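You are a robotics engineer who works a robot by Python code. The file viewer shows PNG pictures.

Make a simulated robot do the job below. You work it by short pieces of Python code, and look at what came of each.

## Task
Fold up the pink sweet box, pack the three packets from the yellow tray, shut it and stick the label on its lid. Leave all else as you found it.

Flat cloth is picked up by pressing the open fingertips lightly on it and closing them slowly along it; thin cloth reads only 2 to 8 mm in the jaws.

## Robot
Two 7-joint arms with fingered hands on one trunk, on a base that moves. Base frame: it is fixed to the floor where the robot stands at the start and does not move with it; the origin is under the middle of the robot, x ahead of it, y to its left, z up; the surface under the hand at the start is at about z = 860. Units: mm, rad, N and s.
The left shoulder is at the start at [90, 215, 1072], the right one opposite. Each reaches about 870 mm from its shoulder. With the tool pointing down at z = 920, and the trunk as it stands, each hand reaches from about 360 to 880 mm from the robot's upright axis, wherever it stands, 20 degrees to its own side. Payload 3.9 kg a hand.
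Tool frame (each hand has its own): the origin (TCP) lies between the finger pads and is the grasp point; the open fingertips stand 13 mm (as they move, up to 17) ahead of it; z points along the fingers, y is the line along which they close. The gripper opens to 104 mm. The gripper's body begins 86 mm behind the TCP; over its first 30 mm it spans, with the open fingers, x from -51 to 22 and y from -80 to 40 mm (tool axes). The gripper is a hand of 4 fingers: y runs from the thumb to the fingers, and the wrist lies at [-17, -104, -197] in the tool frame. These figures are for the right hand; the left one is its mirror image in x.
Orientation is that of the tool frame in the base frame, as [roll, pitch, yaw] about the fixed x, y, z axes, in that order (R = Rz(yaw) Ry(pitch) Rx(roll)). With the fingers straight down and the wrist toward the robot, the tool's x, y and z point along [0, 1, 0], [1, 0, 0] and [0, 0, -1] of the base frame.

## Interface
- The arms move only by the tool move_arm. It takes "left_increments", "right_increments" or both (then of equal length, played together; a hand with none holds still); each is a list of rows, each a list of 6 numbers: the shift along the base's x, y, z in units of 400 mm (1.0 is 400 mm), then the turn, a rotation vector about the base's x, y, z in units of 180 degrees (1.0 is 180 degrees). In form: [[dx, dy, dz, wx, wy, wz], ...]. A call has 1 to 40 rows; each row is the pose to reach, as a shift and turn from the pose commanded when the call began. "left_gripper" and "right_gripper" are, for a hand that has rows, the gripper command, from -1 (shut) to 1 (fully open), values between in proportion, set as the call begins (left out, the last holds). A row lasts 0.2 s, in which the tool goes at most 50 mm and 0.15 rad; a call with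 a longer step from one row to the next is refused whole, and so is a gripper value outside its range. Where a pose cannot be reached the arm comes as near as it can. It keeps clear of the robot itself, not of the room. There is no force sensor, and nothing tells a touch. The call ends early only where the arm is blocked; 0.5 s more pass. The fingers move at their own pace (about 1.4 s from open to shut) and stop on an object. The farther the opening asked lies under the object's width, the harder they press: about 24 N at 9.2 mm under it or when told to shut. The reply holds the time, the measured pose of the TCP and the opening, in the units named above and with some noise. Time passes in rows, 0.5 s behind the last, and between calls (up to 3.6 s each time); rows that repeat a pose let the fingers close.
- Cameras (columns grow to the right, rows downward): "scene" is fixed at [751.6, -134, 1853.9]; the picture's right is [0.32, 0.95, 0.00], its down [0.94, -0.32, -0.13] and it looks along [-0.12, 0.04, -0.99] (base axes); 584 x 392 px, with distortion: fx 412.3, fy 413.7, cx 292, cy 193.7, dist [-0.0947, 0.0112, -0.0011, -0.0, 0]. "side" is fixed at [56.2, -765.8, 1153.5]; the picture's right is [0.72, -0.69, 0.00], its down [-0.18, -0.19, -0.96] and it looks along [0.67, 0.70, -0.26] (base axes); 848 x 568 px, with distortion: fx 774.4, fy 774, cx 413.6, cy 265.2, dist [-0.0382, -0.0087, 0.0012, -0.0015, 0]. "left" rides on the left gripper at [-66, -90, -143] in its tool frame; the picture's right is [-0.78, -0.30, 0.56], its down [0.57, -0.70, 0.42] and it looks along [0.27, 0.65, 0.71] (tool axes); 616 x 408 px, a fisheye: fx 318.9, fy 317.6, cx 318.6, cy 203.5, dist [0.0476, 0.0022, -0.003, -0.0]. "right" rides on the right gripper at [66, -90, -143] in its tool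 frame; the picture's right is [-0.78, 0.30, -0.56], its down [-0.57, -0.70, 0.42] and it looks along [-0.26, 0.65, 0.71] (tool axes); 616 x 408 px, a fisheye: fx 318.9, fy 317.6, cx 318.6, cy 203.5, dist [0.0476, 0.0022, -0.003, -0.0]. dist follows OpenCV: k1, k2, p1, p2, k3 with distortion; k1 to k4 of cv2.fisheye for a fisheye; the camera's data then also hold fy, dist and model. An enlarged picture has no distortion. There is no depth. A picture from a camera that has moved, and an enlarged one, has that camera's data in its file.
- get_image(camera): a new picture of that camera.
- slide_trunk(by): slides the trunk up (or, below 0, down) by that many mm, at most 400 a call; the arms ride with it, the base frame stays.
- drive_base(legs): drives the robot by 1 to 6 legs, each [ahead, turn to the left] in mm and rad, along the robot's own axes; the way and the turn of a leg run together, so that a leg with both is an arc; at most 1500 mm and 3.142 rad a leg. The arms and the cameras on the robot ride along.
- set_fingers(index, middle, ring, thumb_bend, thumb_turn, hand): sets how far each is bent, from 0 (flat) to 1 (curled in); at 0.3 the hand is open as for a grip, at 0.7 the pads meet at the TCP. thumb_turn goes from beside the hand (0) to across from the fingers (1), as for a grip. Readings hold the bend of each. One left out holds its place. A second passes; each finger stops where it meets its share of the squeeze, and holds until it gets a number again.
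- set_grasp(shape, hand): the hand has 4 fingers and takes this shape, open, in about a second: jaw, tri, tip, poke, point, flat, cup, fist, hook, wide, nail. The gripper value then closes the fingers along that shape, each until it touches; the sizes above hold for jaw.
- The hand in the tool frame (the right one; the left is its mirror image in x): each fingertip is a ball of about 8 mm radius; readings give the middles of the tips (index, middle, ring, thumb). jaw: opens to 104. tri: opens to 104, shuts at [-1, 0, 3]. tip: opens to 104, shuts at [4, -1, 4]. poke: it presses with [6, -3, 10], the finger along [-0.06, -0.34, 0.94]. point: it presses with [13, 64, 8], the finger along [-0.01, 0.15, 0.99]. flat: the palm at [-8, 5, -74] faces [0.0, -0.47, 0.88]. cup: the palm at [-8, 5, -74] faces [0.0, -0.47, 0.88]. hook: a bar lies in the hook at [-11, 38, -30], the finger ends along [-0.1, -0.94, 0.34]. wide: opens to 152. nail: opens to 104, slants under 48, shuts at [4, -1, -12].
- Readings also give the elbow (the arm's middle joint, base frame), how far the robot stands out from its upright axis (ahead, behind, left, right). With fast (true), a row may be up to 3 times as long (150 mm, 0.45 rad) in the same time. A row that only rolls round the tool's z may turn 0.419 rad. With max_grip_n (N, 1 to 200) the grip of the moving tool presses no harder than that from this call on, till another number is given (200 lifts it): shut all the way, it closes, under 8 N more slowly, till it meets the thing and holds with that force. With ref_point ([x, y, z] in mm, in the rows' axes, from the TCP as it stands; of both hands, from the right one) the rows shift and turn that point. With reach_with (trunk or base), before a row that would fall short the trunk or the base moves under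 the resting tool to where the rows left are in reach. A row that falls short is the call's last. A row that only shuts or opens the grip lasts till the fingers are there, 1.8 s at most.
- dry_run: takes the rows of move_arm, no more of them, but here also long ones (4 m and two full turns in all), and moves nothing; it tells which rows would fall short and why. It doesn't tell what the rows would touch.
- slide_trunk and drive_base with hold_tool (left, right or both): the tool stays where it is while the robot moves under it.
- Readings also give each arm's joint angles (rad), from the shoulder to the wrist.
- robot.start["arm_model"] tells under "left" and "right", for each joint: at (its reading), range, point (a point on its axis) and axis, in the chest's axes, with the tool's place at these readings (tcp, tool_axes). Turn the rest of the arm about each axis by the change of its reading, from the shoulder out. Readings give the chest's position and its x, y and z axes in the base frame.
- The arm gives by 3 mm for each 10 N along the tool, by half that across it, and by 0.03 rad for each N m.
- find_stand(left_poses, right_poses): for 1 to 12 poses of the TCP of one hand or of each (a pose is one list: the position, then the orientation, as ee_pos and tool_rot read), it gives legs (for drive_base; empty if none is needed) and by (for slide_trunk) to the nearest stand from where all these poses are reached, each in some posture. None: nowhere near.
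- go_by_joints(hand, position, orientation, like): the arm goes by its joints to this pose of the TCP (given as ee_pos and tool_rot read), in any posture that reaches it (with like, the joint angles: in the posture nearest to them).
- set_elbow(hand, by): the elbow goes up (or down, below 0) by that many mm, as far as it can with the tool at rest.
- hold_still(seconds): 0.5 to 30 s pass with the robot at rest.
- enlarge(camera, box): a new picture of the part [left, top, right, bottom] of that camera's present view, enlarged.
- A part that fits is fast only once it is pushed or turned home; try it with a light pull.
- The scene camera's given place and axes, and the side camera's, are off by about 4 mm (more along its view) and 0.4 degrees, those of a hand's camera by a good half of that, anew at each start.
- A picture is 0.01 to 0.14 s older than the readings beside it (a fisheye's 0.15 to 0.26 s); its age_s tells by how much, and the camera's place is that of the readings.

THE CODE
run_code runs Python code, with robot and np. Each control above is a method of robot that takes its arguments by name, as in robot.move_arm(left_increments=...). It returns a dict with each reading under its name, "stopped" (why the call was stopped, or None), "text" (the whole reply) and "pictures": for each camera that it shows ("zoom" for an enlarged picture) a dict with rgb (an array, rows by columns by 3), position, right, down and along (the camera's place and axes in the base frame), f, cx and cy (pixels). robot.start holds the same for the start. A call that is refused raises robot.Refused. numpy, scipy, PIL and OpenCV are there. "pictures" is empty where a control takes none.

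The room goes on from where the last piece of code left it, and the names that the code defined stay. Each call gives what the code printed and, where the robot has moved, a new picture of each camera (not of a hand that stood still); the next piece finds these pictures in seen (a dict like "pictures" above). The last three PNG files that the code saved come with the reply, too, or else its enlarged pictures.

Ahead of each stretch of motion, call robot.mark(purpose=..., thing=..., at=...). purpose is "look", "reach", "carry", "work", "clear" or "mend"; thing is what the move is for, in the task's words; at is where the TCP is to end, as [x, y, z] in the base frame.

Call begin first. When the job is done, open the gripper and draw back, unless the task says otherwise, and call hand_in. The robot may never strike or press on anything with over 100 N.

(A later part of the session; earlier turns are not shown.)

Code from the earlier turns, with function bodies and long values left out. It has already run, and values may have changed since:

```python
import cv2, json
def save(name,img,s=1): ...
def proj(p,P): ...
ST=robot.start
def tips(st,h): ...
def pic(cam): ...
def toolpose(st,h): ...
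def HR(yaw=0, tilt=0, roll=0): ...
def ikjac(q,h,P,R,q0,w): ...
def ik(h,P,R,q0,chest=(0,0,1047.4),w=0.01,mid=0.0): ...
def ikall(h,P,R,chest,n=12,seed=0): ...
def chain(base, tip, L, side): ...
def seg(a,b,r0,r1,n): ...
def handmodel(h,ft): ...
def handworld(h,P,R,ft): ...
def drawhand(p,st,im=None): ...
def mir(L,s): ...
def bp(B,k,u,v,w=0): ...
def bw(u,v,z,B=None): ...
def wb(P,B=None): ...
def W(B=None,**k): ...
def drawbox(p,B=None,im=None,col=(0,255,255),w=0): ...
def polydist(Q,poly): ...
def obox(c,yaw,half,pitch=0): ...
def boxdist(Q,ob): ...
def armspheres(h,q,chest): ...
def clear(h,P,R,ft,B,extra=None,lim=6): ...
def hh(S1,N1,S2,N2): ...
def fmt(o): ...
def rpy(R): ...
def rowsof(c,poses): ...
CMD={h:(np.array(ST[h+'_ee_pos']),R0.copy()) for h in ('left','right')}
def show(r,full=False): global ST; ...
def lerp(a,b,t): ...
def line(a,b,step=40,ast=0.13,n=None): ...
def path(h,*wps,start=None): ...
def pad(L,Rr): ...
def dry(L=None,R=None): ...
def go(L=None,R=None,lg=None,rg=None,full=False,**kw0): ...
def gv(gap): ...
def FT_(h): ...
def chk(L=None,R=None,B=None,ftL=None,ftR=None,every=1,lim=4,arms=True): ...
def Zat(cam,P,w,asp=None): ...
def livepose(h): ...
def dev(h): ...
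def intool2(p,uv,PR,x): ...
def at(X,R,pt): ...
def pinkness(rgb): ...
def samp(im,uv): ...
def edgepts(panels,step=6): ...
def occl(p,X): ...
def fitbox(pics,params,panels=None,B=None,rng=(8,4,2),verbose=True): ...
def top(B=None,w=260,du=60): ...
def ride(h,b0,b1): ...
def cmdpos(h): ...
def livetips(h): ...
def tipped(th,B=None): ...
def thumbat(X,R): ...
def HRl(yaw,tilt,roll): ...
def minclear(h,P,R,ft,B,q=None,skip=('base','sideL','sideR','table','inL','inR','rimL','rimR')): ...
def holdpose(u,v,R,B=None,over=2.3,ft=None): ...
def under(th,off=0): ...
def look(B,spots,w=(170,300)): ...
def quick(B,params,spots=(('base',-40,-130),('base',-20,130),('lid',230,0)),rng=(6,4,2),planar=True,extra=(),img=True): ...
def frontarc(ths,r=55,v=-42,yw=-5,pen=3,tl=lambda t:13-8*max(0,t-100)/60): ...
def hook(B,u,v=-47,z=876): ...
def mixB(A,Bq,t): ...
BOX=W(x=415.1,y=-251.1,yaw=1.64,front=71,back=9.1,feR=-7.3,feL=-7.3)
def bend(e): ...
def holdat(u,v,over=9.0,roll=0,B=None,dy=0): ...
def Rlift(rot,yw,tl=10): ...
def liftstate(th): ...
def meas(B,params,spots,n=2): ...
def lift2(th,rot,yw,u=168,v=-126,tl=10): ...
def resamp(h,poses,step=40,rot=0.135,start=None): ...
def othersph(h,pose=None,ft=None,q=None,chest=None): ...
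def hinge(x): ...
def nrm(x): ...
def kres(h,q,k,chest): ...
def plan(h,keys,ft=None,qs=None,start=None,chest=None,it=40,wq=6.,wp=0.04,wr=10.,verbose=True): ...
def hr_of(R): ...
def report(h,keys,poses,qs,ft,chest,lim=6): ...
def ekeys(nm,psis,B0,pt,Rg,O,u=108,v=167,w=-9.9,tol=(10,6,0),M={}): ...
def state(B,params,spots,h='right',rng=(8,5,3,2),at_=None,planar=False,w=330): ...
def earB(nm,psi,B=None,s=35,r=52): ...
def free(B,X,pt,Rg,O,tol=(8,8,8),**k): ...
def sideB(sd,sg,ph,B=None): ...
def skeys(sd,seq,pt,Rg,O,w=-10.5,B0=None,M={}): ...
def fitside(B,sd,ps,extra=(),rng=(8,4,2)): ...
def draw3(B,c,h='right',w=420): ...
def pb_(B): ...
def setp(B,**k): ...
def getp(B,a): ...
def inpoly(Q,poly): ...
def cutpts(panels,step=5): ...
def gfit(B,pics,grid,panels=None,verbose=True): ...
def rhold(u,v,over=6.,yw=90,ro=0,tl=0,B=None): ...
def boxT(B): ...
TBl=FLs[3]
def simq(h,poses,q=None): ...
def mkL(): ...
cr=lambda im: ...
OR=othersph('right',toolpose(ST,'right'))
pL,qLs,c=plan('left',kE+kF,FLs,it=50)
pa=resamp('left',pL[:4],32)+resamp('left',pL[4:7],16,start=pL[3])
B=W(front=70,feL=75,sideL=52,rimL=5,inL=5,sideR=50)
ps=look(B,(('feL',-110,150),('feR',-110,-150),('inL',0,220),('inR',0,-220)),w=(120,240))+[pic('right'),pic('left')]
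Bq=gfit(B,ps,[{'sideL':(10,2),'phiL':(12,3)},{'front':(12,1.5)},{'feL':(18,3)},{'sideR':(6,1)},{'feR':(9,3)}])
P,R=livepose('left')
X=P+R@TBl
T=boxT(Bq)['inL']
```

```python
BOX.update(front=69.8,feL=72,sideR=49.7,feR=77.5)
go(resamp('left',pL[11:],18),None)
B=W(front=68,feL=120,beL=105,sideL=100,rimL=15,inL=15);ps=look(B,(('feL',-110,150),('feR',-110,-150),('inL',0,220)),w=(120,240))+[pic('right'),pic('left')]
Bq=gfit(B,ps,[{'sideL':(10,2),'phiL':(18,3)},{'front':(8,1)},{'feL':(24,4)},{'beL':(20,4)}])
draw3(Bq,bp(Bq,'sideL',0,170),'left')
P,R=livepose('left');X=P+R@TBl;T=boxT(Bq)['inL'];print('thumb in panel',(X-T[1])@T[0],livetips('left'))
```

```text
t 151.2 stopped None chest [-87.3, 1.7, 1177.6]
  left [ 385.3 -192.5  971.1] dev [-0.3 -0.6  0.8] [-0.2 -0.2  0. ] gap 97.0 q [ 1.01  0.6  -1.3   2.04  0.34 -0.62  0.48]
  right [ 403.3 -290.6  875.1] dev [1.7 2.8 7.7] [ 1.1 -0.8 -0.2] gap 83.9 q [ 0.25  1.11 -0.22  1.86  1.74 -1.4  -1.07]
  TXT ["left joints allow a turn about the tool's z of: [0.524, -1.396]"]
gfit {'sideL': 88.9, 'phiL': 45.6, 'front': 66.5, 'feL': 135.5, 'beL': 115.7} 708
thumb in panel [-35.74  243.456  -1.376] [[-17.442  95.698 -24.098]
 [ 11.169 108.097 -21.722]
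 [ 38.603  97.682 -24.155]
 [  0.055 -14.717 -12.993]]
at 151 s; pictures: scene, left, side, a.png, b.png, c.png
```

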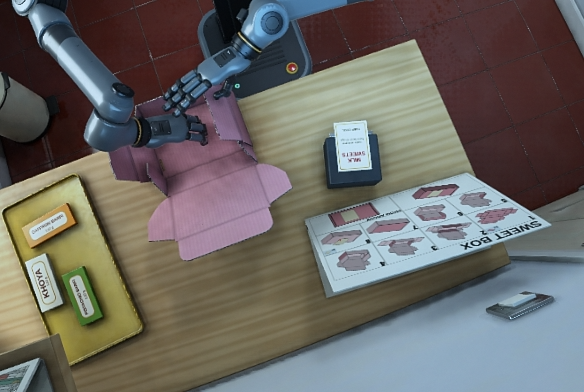

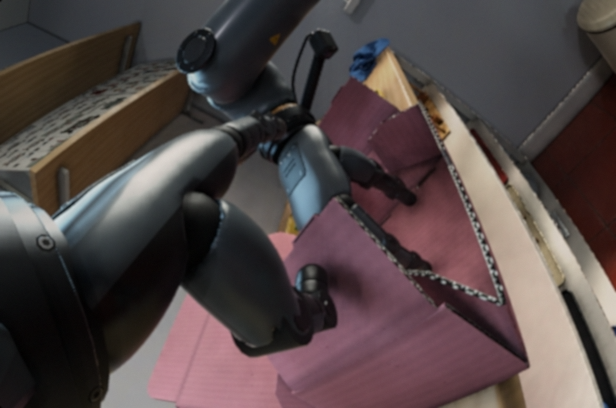

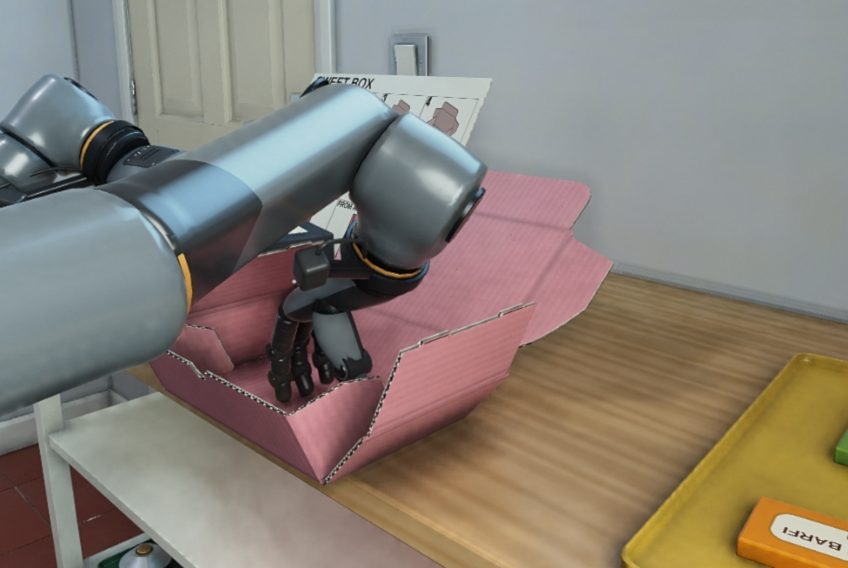

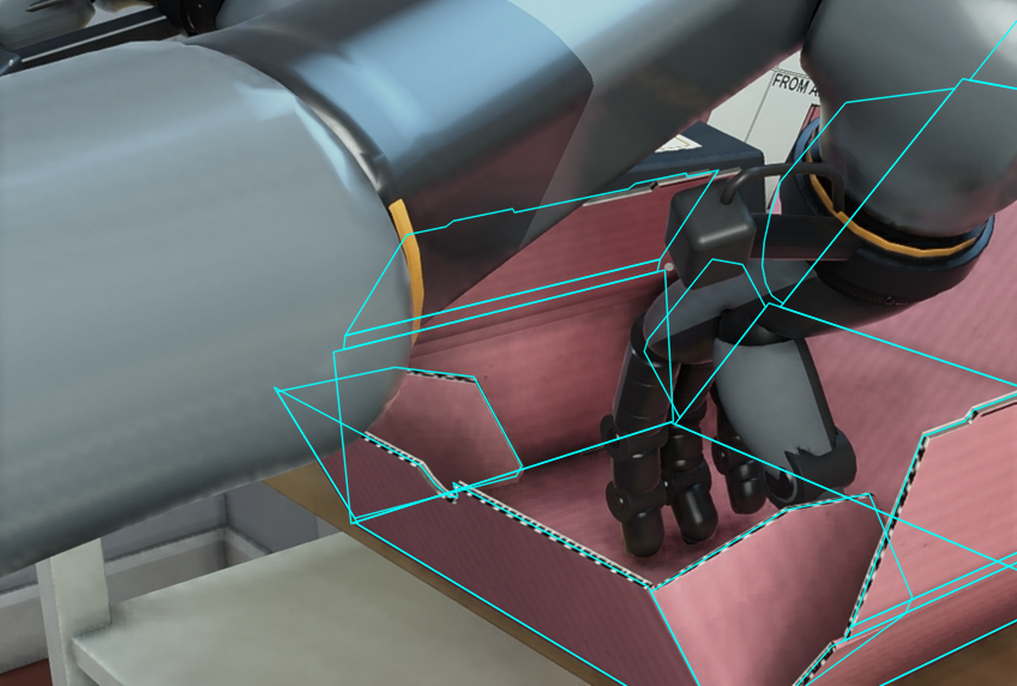

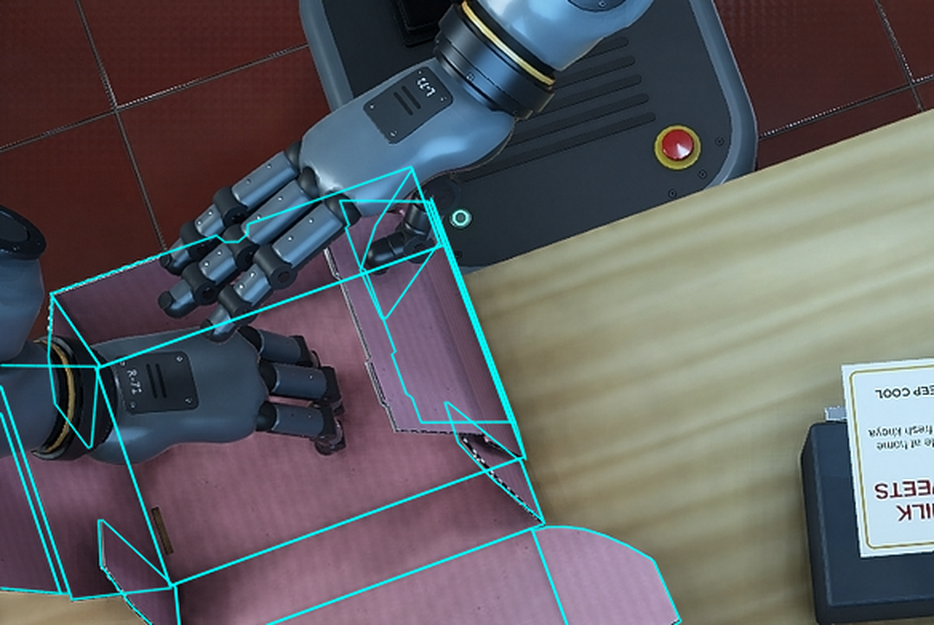

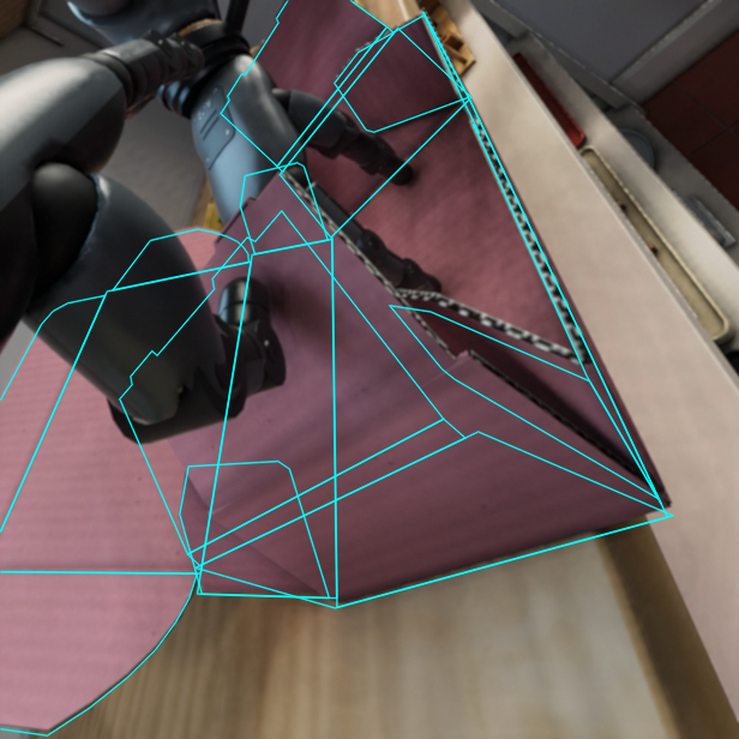

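```python
R_=CMD['left'][1];X0=wb(CMD['left'][0]+R_@TBl);print(X0)
pl=resamp('left',[at(bw(-35,92,986),HR(-82,24,21),TBl),at(bw(-35,124,998),HR(-76,22,19),TBl),at(bw(-33,134,1022),HR(-66,18,16),TBl),at(bw(-25,128,1045),HR(-52,12,12),TBl)],18)
print(simq('left',pl).round(2));chk(pl,None,B=W(sideL=52,rimL=4,inL=4),lim=6,every=3);dry(pl,None)
```

```text
[-34.199  78.536 974.526]
[[ 1.03  0.63 -1.28  2.08  0.38 -0.67  0.5   0.  ]
 [ 1.03  0.67 -1.26  2.13  0.4  -0.72  0.52  0.  ]
 [ 1.02  0.7  -1.25  2.17  0.41 -0.77  0.55  0.  ]
 [ 1.05  0.71 -1.22  2.2   0.44 -0.88  0.61  0.  ]
 [ 1.1   0.69 -1.19  2.21  0.49 -1.02  0.68  0.01]
 [ 1.15  0.64 -1.17  2.18  0.54 -1.15  0.76  0.01]
 [ 1.2   0.59 -1.15  2.14  0.6  -1.27  0.83  0.01]]
0  |L  |R middletip/base:-7 thumbtip/base:-6 indextip/base:-6 middletip/table:-4 ringtip/base:-3 thumbtip/table:-3 indextip/table:-3 middle/base:-2 index/base:-0 ringtip/table:0 thumb/base:0 middle/table:1 ring/base:2 index/table:3 thumb/table:3 ring/table:5 
3  |L  |R middletip/base:-7 thumbtip/base:-6 indextip/base:-6 middletip/table:-4 ringtip/base:-3 thumbtip/table:-3 indextip/table:-3 middle/base:-2 index/base:-0 ringtip/table:0 thumb/base:0 middle/table:1 ring/base:2 index/table:3 thumb/table:3 ring/table:5 
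6  |L  |R middletip/base:-7 thumbtip/base:-6 indextip/base:-6 middletip/table:-4 ringtip/base:-3 thumbtip/table:-3 indextip/table:-3 middle/base:-2 index/base:-0 ringtip/table:0 thumb/base:0 middle/table:1 ring/base:2 index/table:3 thumb/table:3 ring/table:5 
q end [ 1.2   0.59 -1.15  2.14  0.6  -1.27  0.83] [ 0.25  1.11 -0.23  1.86  1.73 -1.4  -1.07]
DRY ['every row is in reach']
at 151 s; pictures: scene, side
```

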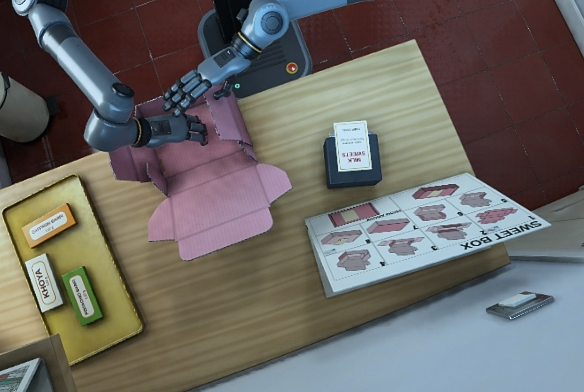

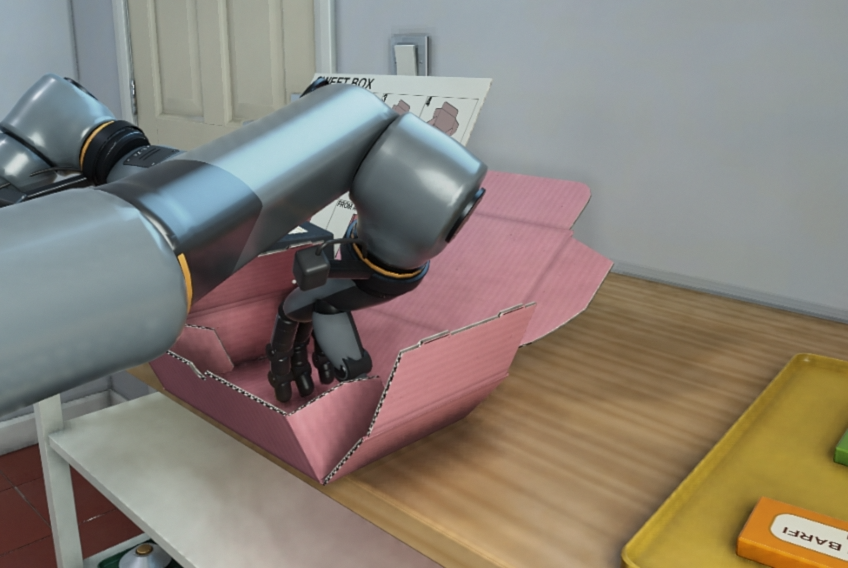

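```python
CL0=np.array([[-11.5,58.8,2.7],[11,60,3.3],[35.2,59,0.3],[0,-95,-22.]]);CL1=CL0.copy();CL1[3]=[0,-58,1]
BS=W(sideL=51,rimL=4,inL=4,front=66,feL=76)
def clampstate(th,ft,yw,tl,B=None,psi=None,r=None,s=70.8,front=None):
    psi=np.interp(th,[38,55,70,80,90],[77.6,79,83,87,90]) if psi is None else psi;r=np.interp(th,[38,52,92],[47.3,45,40.5]) if r is None else r
    B=W(B or BS,back=th,beL=psi,beR=max(77,psi-1))
    if front: B=W(B,front=front,feL=90,feR=90)
    return B,at(bp(B,'beL',74+s,113.3+r,0),HR(yw,tl),ft[1])
for yw in (6,-5):
  q=np.array(ST['left_joint angles']);print('yaw',yw)
  pre=resamp('left',[clampstate(38.5,CL0,yw,0)[1]],start=pl[-1]);q=simq('left',pl+pre)[-1][:7]
  for th,tl,ft,fr in ((38.5,0,CL0,0),(55,0,CL0,0),(70,0,CL0,0),(80,2,CL0,0),(88,8,CL0,0),(92,17,CL0,0),(92,17,CL1,91)):
    B,p=clampstate(th,ft,yw,tl,front=fr);q,e,a,_=ik('left',*p,q,ST['chest position'],0.03)
    o,S,N=clear('left',*p,ft,B,armspheres('left',q,ST['chest position']),10)
    print(th,p[0].round(0),wb(p[0]+p[1]@ft[3]).round(0),round(e),q.round(2),fmt(o),round((np.linalg.norm(S[:,None,:3]-OR[None,:,:3],axis=-1)-S[:,3:4]-OR[:,3]).min()))
```

```text
yaw 6
38.5 [ 453. -143.  945.] [-53. 100. 967.] 0 [ 1.16  0.2  -1.18  1.63  0.5  -1.72  1.57] middletip/beL:-1 middle/beL:4 77
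55 [ 431. -145.  948.] [-75.  99. 970.] 0 [ 1.15  0.2  -1.19  1.7   0.49 -1.78  1.6 ] middletip/beL:-2 middle/beL:4 79
70 [ 411. -149.  946.] [-96.  95. 968.] 0 [ 1.13  0.18 -1.2   1.74  0.48 -1.82  1.64] middletip/beL:-2 middle/beL:4 79
80 [ 398. -152.  940.] [-109.   92.  958.] 0 [ 1.12  0.18 -1.24  1.77  0.44 -1.84  1.68] middletip/beL:-2 middle/beL:4 72
88 [ 388. -154.  929.] [-120.   90.  937.] 0 [ 1.11  0.17 -1.34  1.8   0.33 -1.84  1.75] middletip/beL:-2 middle/beL:4 67
92 [ 385. -154.  916.] [-123.   90.  910.] 0 [ 1.12  0.17 -1.47  1.8   0.18 -1.85  1.83] middletip/beL:-2 middle/beL:4 thumb/front:4 66
92 [ 385. -154.  916.] [-81.  93. 899.] 0 [ 1.12  0.17 -1.47  1.8   0.18 -1.85  1.83] thumbtip/front:-2 middletip/beL:-2 thumb/front:-2 middle/beL:4 thumb/feL:10 66
yaw -5
38.5 [ 451. -131.  945.] [-55. 130. 967.] 0 [ 1.14  0.31 -1.18  1.74  0.53 -1.61  1.42] middletip/beL:-1 middle/beL:4 101
55 [ 429. -133.  948.] [-77. 128. 970.] 0 [ 1.13  0.3  -1.19  1.8   0.52 -1.66  1.46] middletip/beL:-2 middle/beL:4 89
70 [ 408. -137.  946.] [-97. 125. 968.] 0 [ 1.11  0.29 -1.21  1.85  0.5  -1.7   1.49] middletip/beL:-2 middle/beL:4 78
80 [ 395. -140.  940.] [-111.  122.  958.] 0 [ 1.1   0.29 -1.25  1.89  0.45 -1.71  1.54] middletip/beL:-2 middle/beL:4 71
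88 [ 386. -143.  929.] [-122.  121.  937.] 0 [ 1.08  0.3  -1.34  1.92  0.31 -1.71  1.61] middletip/beL:-2 middle/beL:4 67
92 [ 383. -143.  916.] [-125.  120.  910.] 0 [ 1.08  0.3  -1.47  1.93  0.12 -1.69  1.7 ] middletip/beL:-2 middle/beL:4 thumb/front:6 thumb/feL:8 66
92 [ 383. -143.  916.] [-83. 115. 899.] 0 [ 1.08  0.3  -1.47  1.93  0.12 -1.69  1.7 ] middletip/beL:-2 thumbtip/front:-0 thumbtip/feL:-0 thumb/front:0 thumb/feL:0 middle/beL:4 66
at 151 s; pictures: none, as the robot has not moved
```

```python
robot.mark(purpose='clear',thing='left side wall of the pink sweet box',at=[float(x) for x in pl[-1][0].round(0)])
go(pl,None)
robot.mark(purpose='reach',thing='front and back walls of the pink sweet box',at=[452.,-139.,965.])
r=robot.set_fingers(index=0.3,middle=0.3,ring=0.3,thumb_bend=0.0,thumb_turn=1.0,hand='left');show(r,True)
ps=look(BS,(('feL',-110,150),('beL',110,150),('inL',0,220),('lid',230,0)),w=(120,240))+[pic('right')]
Bq=gfit(BS,ps,[{'sideL':(10,2),'phiL':(12,3)},{'front':(8,1)},{'feL':(12,3)},{'back':(3,1),'lid':(2,1)},{'beL':(10,1)}])
draw3(Bq,bp(Bq,'beL',120,160),'right',w=300)
```

```text
t 153.4 stopped None chest [-87.1, 1.7, 1178.0]
  left [ 401.4 -136.2 1036.9] dev [ 1.9 -0.6  1.1] [-0.3 -0.1 -0.1] gap 96.9 q [ 1.2   0.6  -1.15  2.14  0.6  -1.26  0.84]
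  right [ 403.9 -292.2  873.7] dev [2.3 1.2 6.3] [ 0.9 -0.7 -0. ] gap 83.9 q [ 0.25  1.11 -0.22  1.86  1.74 -1.4  -1.07]
  TXT ["left joints allow a turn about the tool's z of: [3.84, -1.047]"]
t 154.7 stopped None chest [-87.2, 1.5, 1178.0]
  left [ 401.3 -136.5 1036.7] dev [ 1.8 -0.9  0.9] [-0.3 -0.2 -0.2] gap 126.4 q [ 1.2   0.6  -1.16  2.14  0.6  -1.26  0.84]
     fingers [0.15, 0.1, 0.28, 0.16, 0.95] [[-14.1, 77.7, -7.2], [11.3, 89.8, -3.1], [35.2, 63.1, 0.1], [-4.5, -63.7, 0.3]] [274.0, 303.9, 1121.9]
  right [ 403.9 -292.   873.7] dev [2.3 1.4 6.3] [ 1.  -0.7 -0. ] gap 83.9 q [ 0.25  1.11 -0.22  1.86  1.74 -1.4  -1.07]
     fingers [0.4, 0.4, 0.4, 0.4, 0.99] [[10.8, 45.6, 4.5], [-10.9, 47.4, 3.2], [-33.9, 47.2, -0.1], [-0.2, -51.7, 1.9]] [69.4, -475.6, 1058.4]
gfit {'sideL': 48.3, 'phiL': 4.0, 'front': 63.8, 'feL': 76.6, 'back': 38.2, 'lid': -0.8, 'beL': 75.7} 707
at 155 s; pictures: scene, left, side, a.png, b.png, c.png
```

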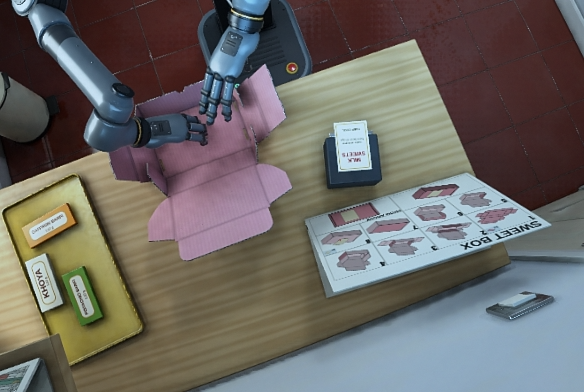

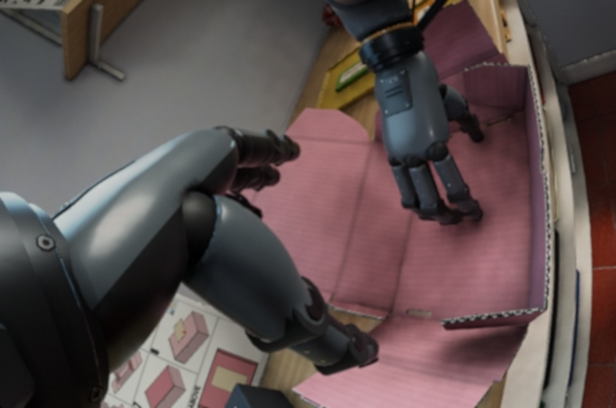

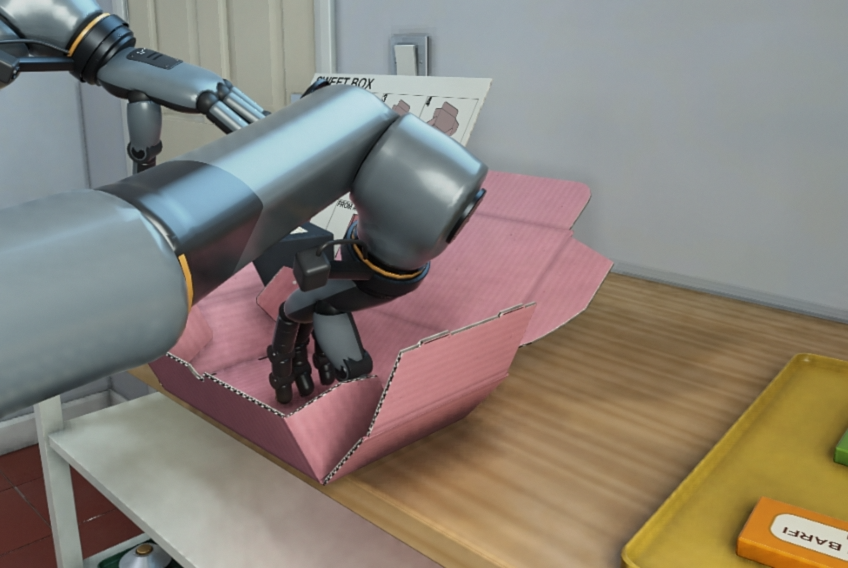

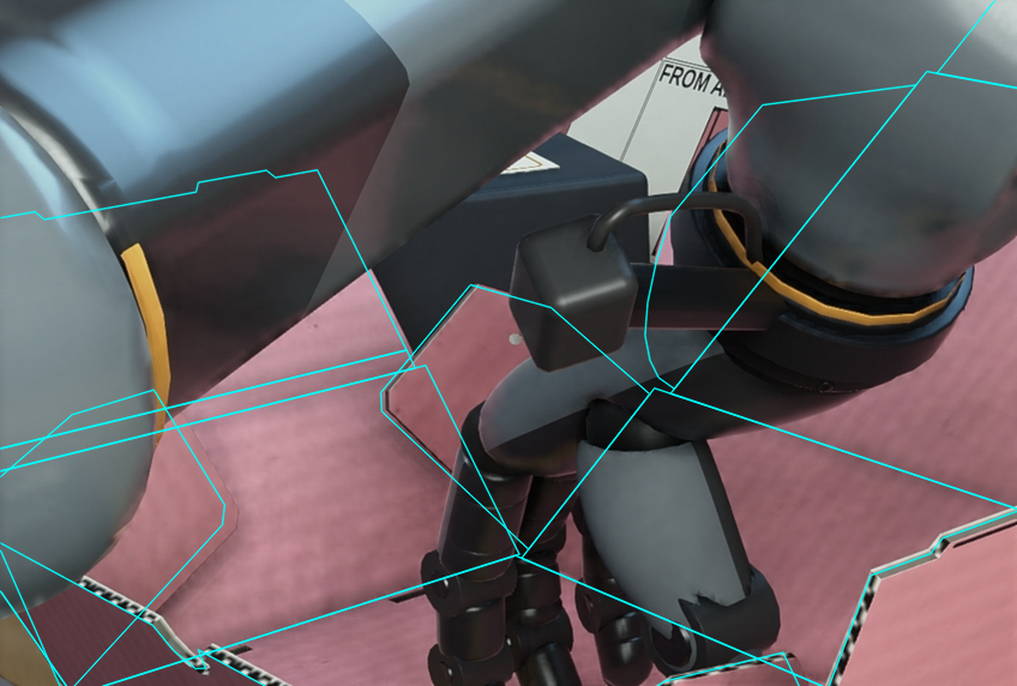

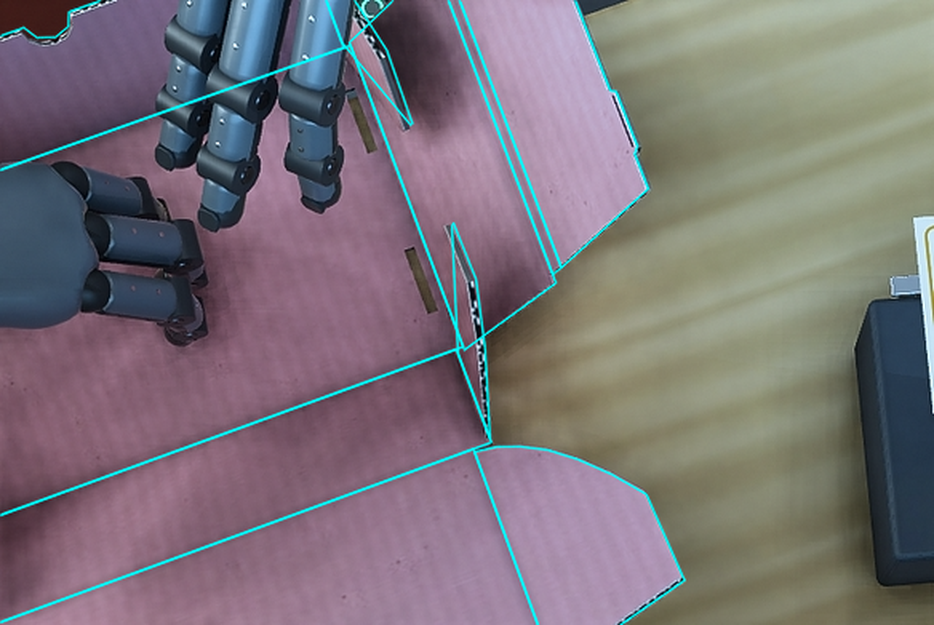

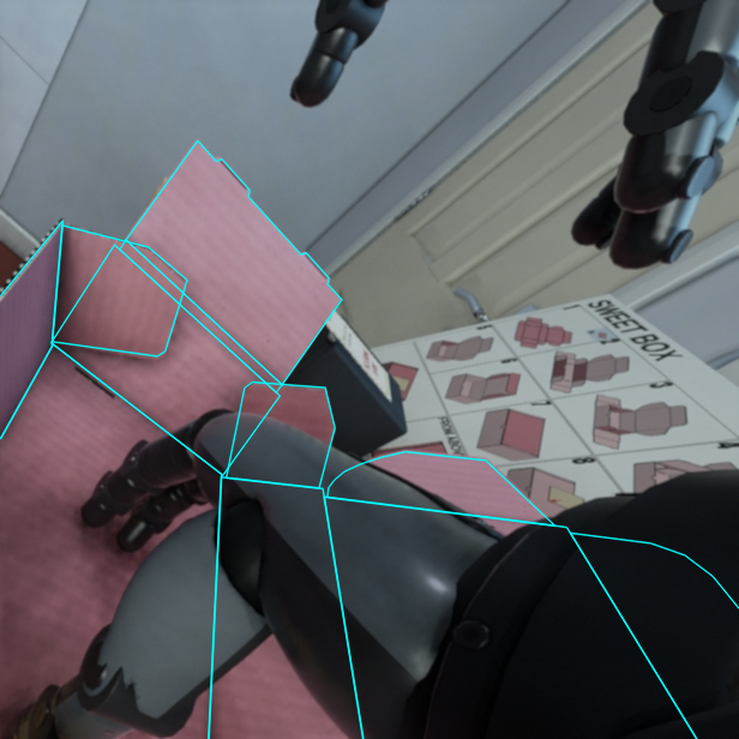

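```python
BOX.update(sideL=48.3,rimL=2,inL=2,front=64,feL=77,back=38.2,lid=-0.9,beL=77.3);BS=dict(BOX)
RC=lambda tl:HR(3,tl,-4)
def clampstate(th,ft,tl,psi=None,r=None,s=70.8,front=None,B=None):
    psi=np.interp(th,[38,55,70,80,90],[77.5,79,83,87,90]) if psi is None else psi;r=np.interp(th,[38,52,92],[47.3,45,40.5]) if r is None else r
    B=W(B or BS,back=th,beL=psi,beR=max(77,psi-1))
    if front: B=W(B,front=front,feL=90,feR=90)
    return B,at(bp(B,'beL',74+s,113.3+r,0),RC(tl),ft[1])
p0=clampstate(38.2,CL0,0)[1];pre=(p0[0]+[3,0,14],p0[1])
mid=lerp(CMD['left'],pre,.75);mid=(mid[0]+[0,0,22],mid[1])
pl=resamp('left',[mid,pre],18,rot=0.11);print(len(pl))
chk(pl,None,ftL=CL0,lim=8,every=2);dry(pl,None)
go(pl,None,full=True)
```

```text
10
0  |L  |R indextip/base:-8 middletip/base:-6 thumbtip/base:-6 indextip/table:-5 middletip/table:-3 ringtip/base:-3 thumbtip/table:-3 index/base:-2 middle/base:-1 ringtip/table:0 thumb/base:0 index/table:1 middle/table:2 ring/base:2 thumb/table:3 ring/table:5 
2  |L  |R indextip/base:-8 middletip/base:-6 thumbtip/base:-6 indextip/table:-5 middletip/table:-3 ringtip/base:-3 thumbtip/table:-3 index/base:-2 middle/base:-1 ringtip/table:0 thumb/base:0 index/table:1 middle/table:2 ring/base:2 thumb/table:3 ring/table:5 
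4  |L  |R indextip/base:-8 middletip/base:-6 thumbtip/base:-6 indextip/table:-5 middletip/table:-3 ringtip/base:-3 thumbtip/table:-3 index/base:-2 middle/base:-1 ringtip/table:0 thumb/base:0 index/table:1 middle/table:2 ring/base:2 thumb/table:3 ring/table:5 
6  |L  |R indextip/base:-8 middletip/base:-6 thumbtip/base:-6 indextip/table:-5 middletip/table:-3 ringtip/base:-3 thumbtip/table:-3 index/base:-2 middle/base:-1 ringtip/table:0 thumb/base:0 index/table:1 middle/table:2 ring/base:2 thumb/table:3 ring/table:5 
8  |L  |R indextip/base:-8 middletip/base:-6 thumbtip/base:-6 indextip/table:-5 middletip/table:-3 ringtip/base:-3 thumbtip/table:-3 index/base:-2 middle/base:-1 ringtip/table:0 thumb/base:0 index/table:1 middle/table:2 ring/base:2 thumb/table:3 ring/table:5 
9  |L  |R indextip/base:-8 middletip/base:-6 thumbtip/base:-6 indextip/table:-5 middletip/table:-3 ringtip/base:-3 thumbtip/table:-3 index/base:-2 middle/base:-1 ringtip/table:0 thumb/base:0 index/table:1 middle/table:2 ring/base:2 thumb/table:3 ring/table:5 
q end [ 1.15  0.27 -1.15  1.71  0.53 -1.66  1.56] [ 0.25  1.11 -0.23  1.86  1.72 -1.4  -1.07]
DRY ['every row is in reach']
t 157.2 stopped None chest [-86.4, 0.1, 1177.1]
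  left [ 454.3 -138.4  961.3] dev [-1.4  0.7  1.7] [-0.1 -0.3  0.2] gap 122.6 q [ 1.14  0.27 -1.15  1.72  0.52 -1.67  1.56]
     fingers [0.31, 0.3, 0.3, 0.0, 0.95] [[-11.8, 58.5, 3.5], [12.1, 59.8, 4.3], [35.3, 60.1, -0.8], [-2.6, -78.0, -7.0]] [272.7, 217.1, 1074.7]
  right [ 404.  -291.8  873.8] dev [2.4 1.6 6.4] [ 1.  -0.7 -0. ] gap 84.1 q [ 0.25  1.11 -0.22  1.87  1.74 -1.4  -1.07]
     fingers [0.4, 0.4, 0.4, 0.4, 0.99] [[11.1, 46.6, 4.4], [-10.9, 47.4, 3.2], [-33.9, 47.2, -0.1], [-1.0, -52.0, 2.4]] [69.6, -475.3, 1057.5]
  TXT ["left joints allow a turn about the tool's z of: [2.793, -1.571]"]
at 157 s; pictures: scene, left, side
```

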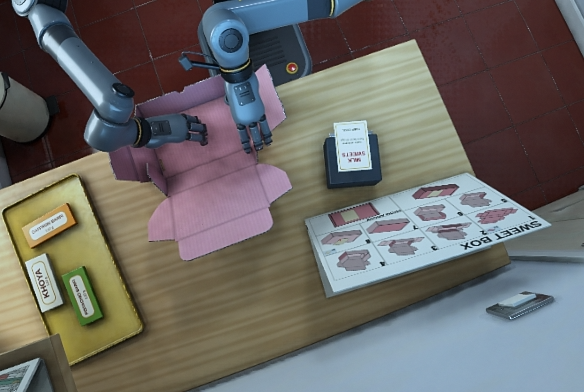

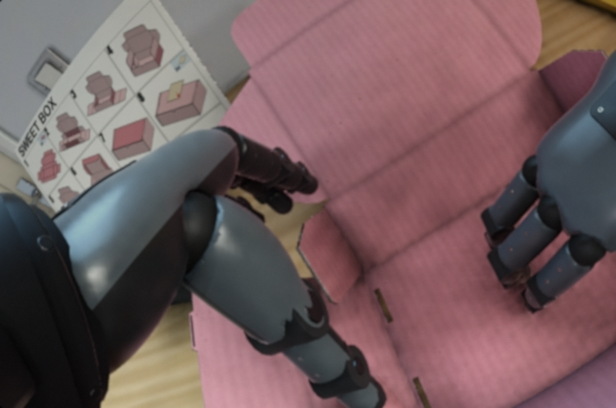

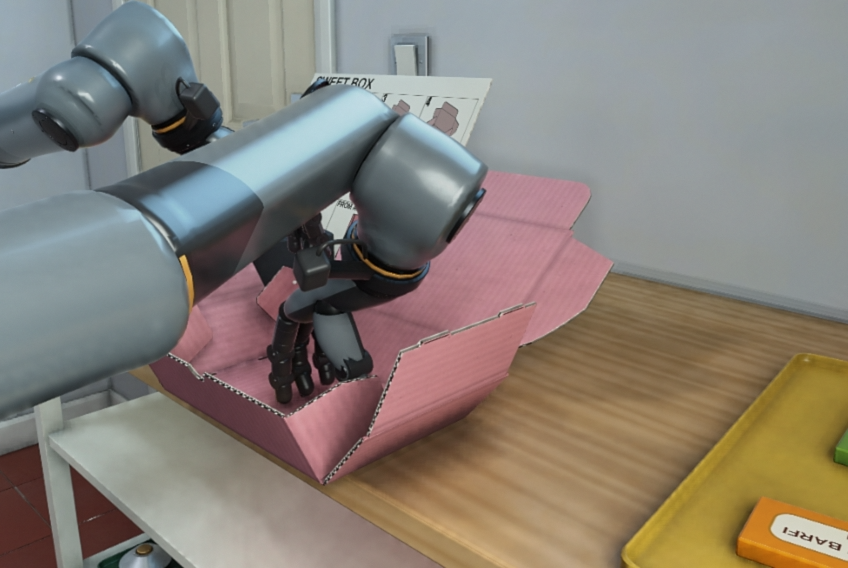

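```python
r=robot.set_fingers(middle=0.17,hand='left');show(r,True)
CL0=livetips('left');print(CL0)
P,R=livepose('left');X=P+np.array(ST['left_fingertips'])@R.T
T=boxT(BOX)['beL'];print('tips in ear',(X-T[1])@T[0])
def marks(p,B,X,r=7.5):
    im=drawbox(p,B)
    for x in X:
        u=proj(p,x[None])[0];rr=np.linalg.norm(proj(p,(x+r*p['right'])[None])[0]-u);cv2.circle(im,(int(u[0]*16),int(u[1]*16)),int(rr*16),(255,255,0),1,cv2.LINE_AA,4)
    return im
z=Zat('scene',X[1],60);save('a.png',np.vstack([marks(z,BOX,X),z['rgb']]),1.3)
z=Zat('left',X[1],200);save('b.png',marks(z,BOX,X),1.2)
z=Zat('right',X[1],200);save('c.png',marks(z,BOX,X),1.2)
```

```text
t 158.5 stopped None chest [-86.5, 0.1, 1177.1]
  left [ 454.4 -138.2  961.2] dev [-1.3  0.9  1.6] [-0.1 -0.4  0.1] gap 122.6 q [ 1.14  0.27 -1.15  1.72  0.52 -1.67  1.56]
     fingers [0.31, 0.17, 0.3, 0.0, 0.95] [[-11.8, 58.5, 3.5], [11.1, 81.0, -1.9], [35.3, 60.1, -0.8], [-2.6, -78.0, -7.0]] [272.7, 217.1, 1074.7]
  right [ 403.9 -292.   873.7] dev [2.3 1.4 6.3] [ 1.  -0.6 -0.3] gap 84.1 q [ 0.25  1.11 -0.22  1.87  1.74 -1.4  -1.07]
     fingers [0.4, 0.4, 0.4, 0.4, 0.99] [[11.1, 46.6, 4.4], [-10.9, 47.4, 3.2], [-33.9, 47.2, -0.1], [-1.0, -52.0, 2.4]] [69.6, -475.3, 1057.5]
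[[-12.799  58.727   2.509]
 [ 10.8    81.007  -2.149]
 [ 35.14   60.241   0.159]
 [ -3.286 -77.928  -7.178]]
tips in ear [[155.916 168.143  25.547]
 [175.452 163.232  -0.028]
 [156.681 179.149 -20.472]
 [ 53.991 258.876  39.9  ]]
at 159 s; pictures: scene, side, a.png, b.png, c.png
```

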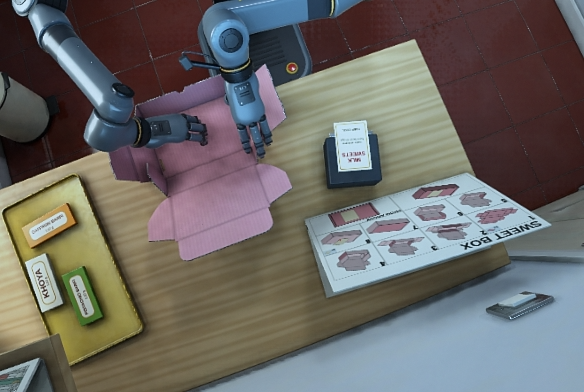

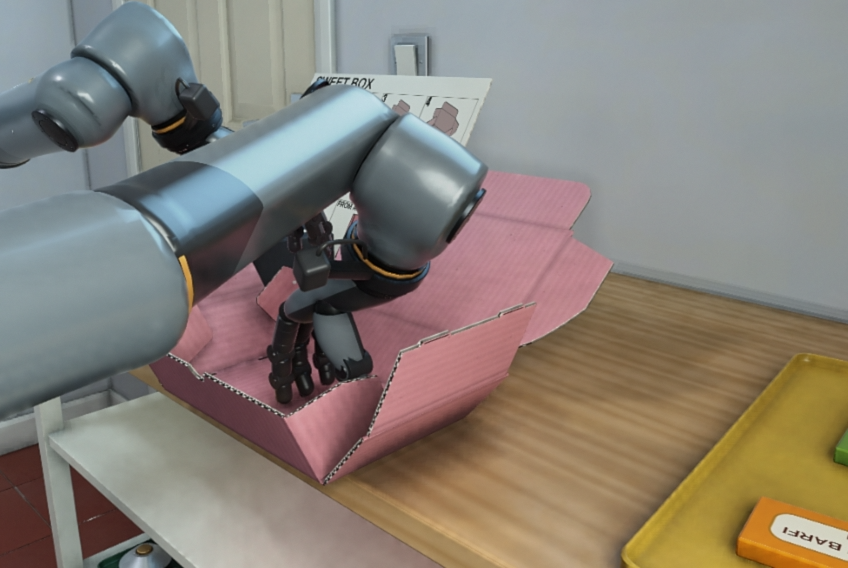

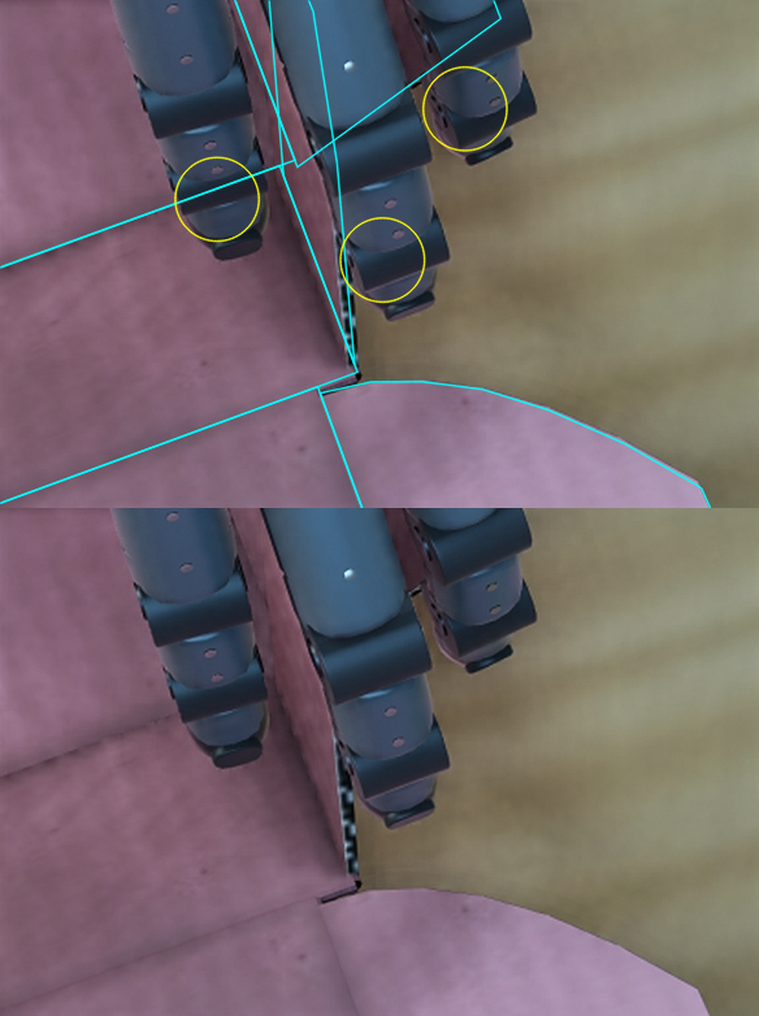

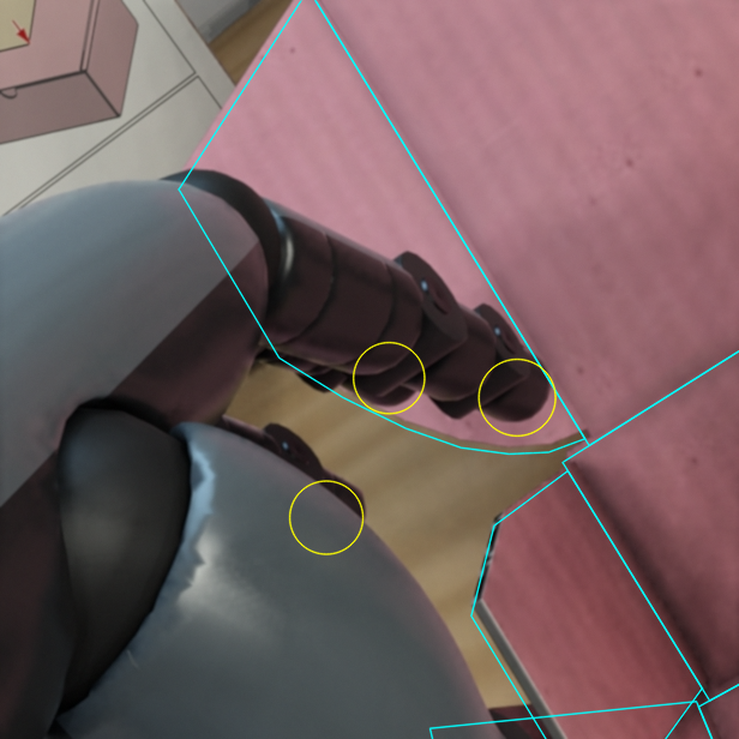

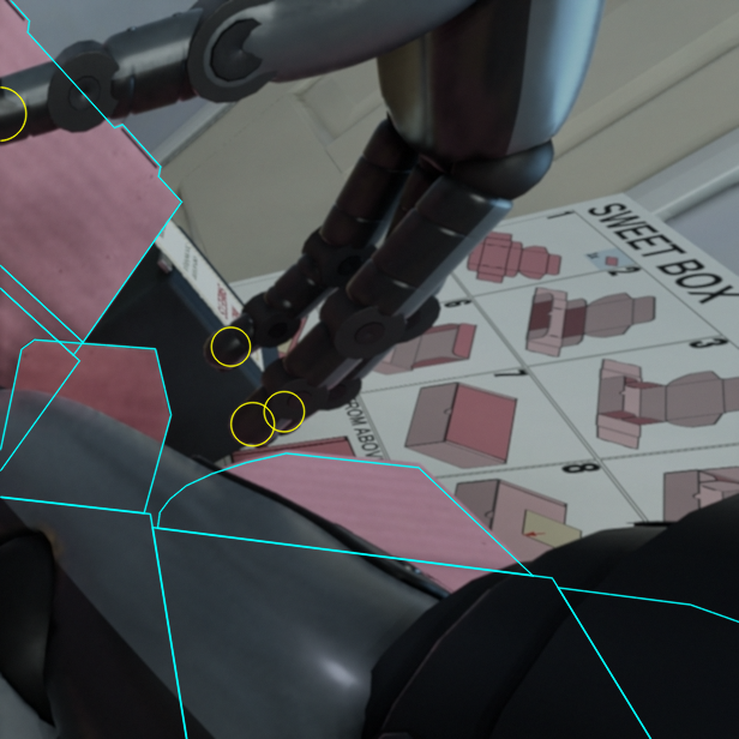

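```python
CL0=np.array([[-12,58.6,3.],[11,81,-2.],[35.2,60.2,-0.4],[-2.8,-78,-7.]]);CL1=CL0.copy();CL1[3]=[-1,-40,3]
LOFF=np.array([-1.0,-1.2,-0.8])   # commanded-minus-wanted correction for the left hand here
def cs(th,tl,s,ft=None,**k):
    B,p=clampstate(th,CL0 if ft is None else ft,tl,s=s,**k);return B,(p[0]+LOFF,p[1])
CK=[cs(38.2,-2,76),cs(38.2,-2,70.8),cs(46,-3,69.8),cs(55,-3,69.2),cs(64,-3,68.7),cs(72,-3,68.2),cs(79,-2,67.8),cs(85,1,67.4),cs(89,6,67),cs(91.5,11,66.5)]
q=np.array(ST['left_joint angles']);OR=othersph('right',toolpose(ST,'right'))
for B,p in CK+[cs(91.5,11,66.5,CL1,front=91)]:
    ft=CL1 if B['front']>80 else CL0
    q,e,a,_=ik('left',*p,q,ST['chest position'],0.03);o,S,N=clear('left',*p,ft,B,armspheres('left',q,ST['chest position']),12)
    print(B['back'],p[0].round(0),wb(p[0]+p[1]@ft[1]).round(0),wb(p[0]+p[1]@ft[3]).round(0),round(e),q.round(2)[4:],fmt(o))
pl=resamp('left',[CK[0][1]],14)+[CK[1][1]];dry(pl+[c[1] for c in CK[2:]],None)
```

```text
38.2 [ 435. -142.  946.] [104. 122. 944.] [-54. 105. 955.] 0 [ 0.52 -1.69  1.58] middletip/beL:2 middle/beL:5 ringtip/beL:10 ring/beL:11
38.2 [ 431. -142.  942.] [100. 122. 941.] [-58. 105. 952.] 0 [ 0.52 -1.69  1.59] middletip/beL:-2 middle/beL:1 ring/beL:10 ringtip/beL:10
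46 [ 420. -143.  945.] [ 89. 122. 942.] [-69. 104. 956.] 0 [ 0.53 -1.72  1.6 ] middletip/beL:-4 middle/beL:0 ring/beL:10 ringtip/beL:10
55 [ 408. -144.  946.] [ 77. 121. 943.] [-81. 103. 957.] 0 [ 0.52 -1.75  1.62] middletip/beL:-4 middle/beL:-0 ringtip/beL:10 ring/beL:10
64 [ 395. -146.  944.] [ 64. 119. 941.] [-94. 101. 956.] 0 [ 0.51 -1.77  1.64] middletip/beL:-5 middle/beL:-1 ringtip/beL:10 ring/beL:12
72 [ 384. -149.  942.] [ 54. 117. 939.] [-104.   99.  953.] 0 [ 0.5  -1.79  1.66] middletip/beL:-5 middle/beL:-1 ringtip/beL:12
79 [ 376. -151.  937.] [ 45. 115. 935.] [-114.   97.  947.] 0 [ 0.48 -1.8   1.69] middletip/beL:-6 middle/beL:-1
85 [ 369. -153.  929.] [ 38. 113. 931.] [-121.   96.  935.] 0 [ 0.41 -1.79  1.72] middletip/beL:-6 middle/beL:-1 thumbtip/front:11 thumb/front:12
89 [ 365. -154.  919.] [ 33. 112. 928.] [-125.   95.  918.] 0 [ 0.31 -1.79  1.78] middletip/beL:-6 middle/beL:-2 thumb/front:5 thumbtip/front:12
91.5 [ 363. -154.  909.] [ 31. 112. 926.] [-126.   95.  902.] 0 [ 0.22 -1.78  1.82] middletip/beL:-7 middle/beL:-2 thumb/front:0 thumb/feL:8
91.5 [ 363. -154.  909.] [ 31. 112. 926.] [-87.  97. 899.] 0 [ 0.21 -1.78  1.82] middletip/beL:-7 middle/beL:-2 thumbtip/front:4 thumb/front:6 thumbtip/feL:12
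DRY ['every row is in reach']
at 159 s; pictures: scene, side
```

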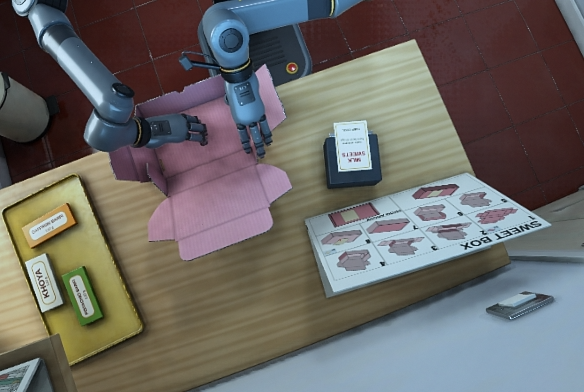

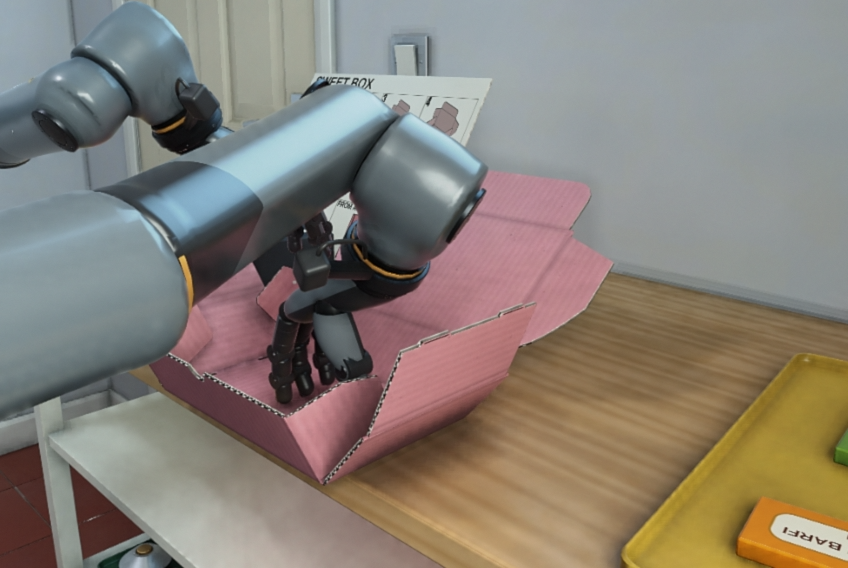

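```python
o,S,N=clear('right',*toolpose(ST,'right'),FT_('right'),CK[-1][0],armspheres('right',np.array(ST['right_joint angles']),ST['chest position']),25);print(fmt({k:v for k,v in o.items() if k[1] not in('base','table')}))
go(pl,None)
robot.mark(purpose='work',thing='front and back walls of the pink sweet box',at=[float(x) for x in CK[-1][1][0].round(0)])
go([c[1] for c in CK[2:4]],None,full=True)
def clampview(B,grid):
    ps=look(B,(('beL',120,150),('lid',230,0),('feR',-110,-150)),w=(110,240))+[pic('right')]
    Bq=gfit(B,ps,grid)
    P,R=livepose('left');X=P+np.array(ST['left_fingertips'])@R.T;T=boxT(Bq)['beL'];print('middle tip in ear',((X-T[1])@T[0])[1]-[74,113.3,0])
    z=Zat('scene',X[1],70);save('a.png',np.vstack([marks(z,Bq,X),z['rgb']]),1.2)
    save('b.png',marks(Zat('left',X[1],260),Bq,X),1.2);save('c.png',marks(Zat('right',X[1],300),Bq,X),1.2)
    return Bq
Bq=clampview(CK[3][0],[{'back':(8,1),'lid':(2,1)},{'beL':(10,1)}])
```

```text
thumbtip/sideR:16 thumb/beR:16 thumb/sideR:18 thumbtip/beR:20 thumb/feR:21
t 159.4 stopped None chest [-86.6, 0.2, 1177.4]
  left [ 431.5 -142.6  942.8] dev [ 0.8 -0.8  0.4] [-0.3 -0.4  0. ] gap 122.6 q [ 1.11  0.27 -1.18  1.77  0.52 -1.68  1.6 ]
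  right [ 403.4 -291.8  875.1] dev [1.8 1.6 7.7] [ 1.1 -0.8 -0.2] gap 84.1 q [ 0.25  1.11 -0.22  1.86  1.74 -1.4  -1.07]
  TXT ["left joints allow a turn about the tool's z of: [2.967, -1.745]"]
t 160.3 stopped None chest [-86.5, 0.2, 1177.4]
  left [ 406.8 -144.6  946.7] dev [-0.7 -0.5  1.2] [ 0.  -0.7  0.2] gap 122.6 q [ 1.1   0.26 -1.18  1.82  0.52 -1.75  1.63]
     fingers [0.31, 0.17, 0.3, 0.0, 0.95] [[-11.8, 58.5, 3.5], [10.8, 81.7, -1.1], [35.3, 60.1, -0.8], [-2.6, -78.0, -7.0]] [264.8, 219.2, 1061.4]
  right [ 403.1 -292.2  872.8] dev [1.5 1.2 5.4] [ 0.8 -0.7 -0.3] gap 84.1 q [ 0.25  1.11 -0.22  1.87  1.74 -1.4  -1.07]
     fingers [0.4, 0.4, 0.4, 0.4, 0.99] [[11.1, 46.6, 4.4], [-10.8, 47.4, 2.6], [-33.9, 47.2, -0.1], [-1.0, -52.0, 2.4]] [67.3, -474.4, 1055.9]
  TXT ["left joints allow a turn about the tool's z of: [3.316, -1.571]"]
gfit {'back': 55.6, 'lid': -0.6, 'beL': 76.2} 525
middle tip in ear [70.893 45.885  3.066]
at 161 s; pictures: scene, left, side, a.png, b.png, c.png
```

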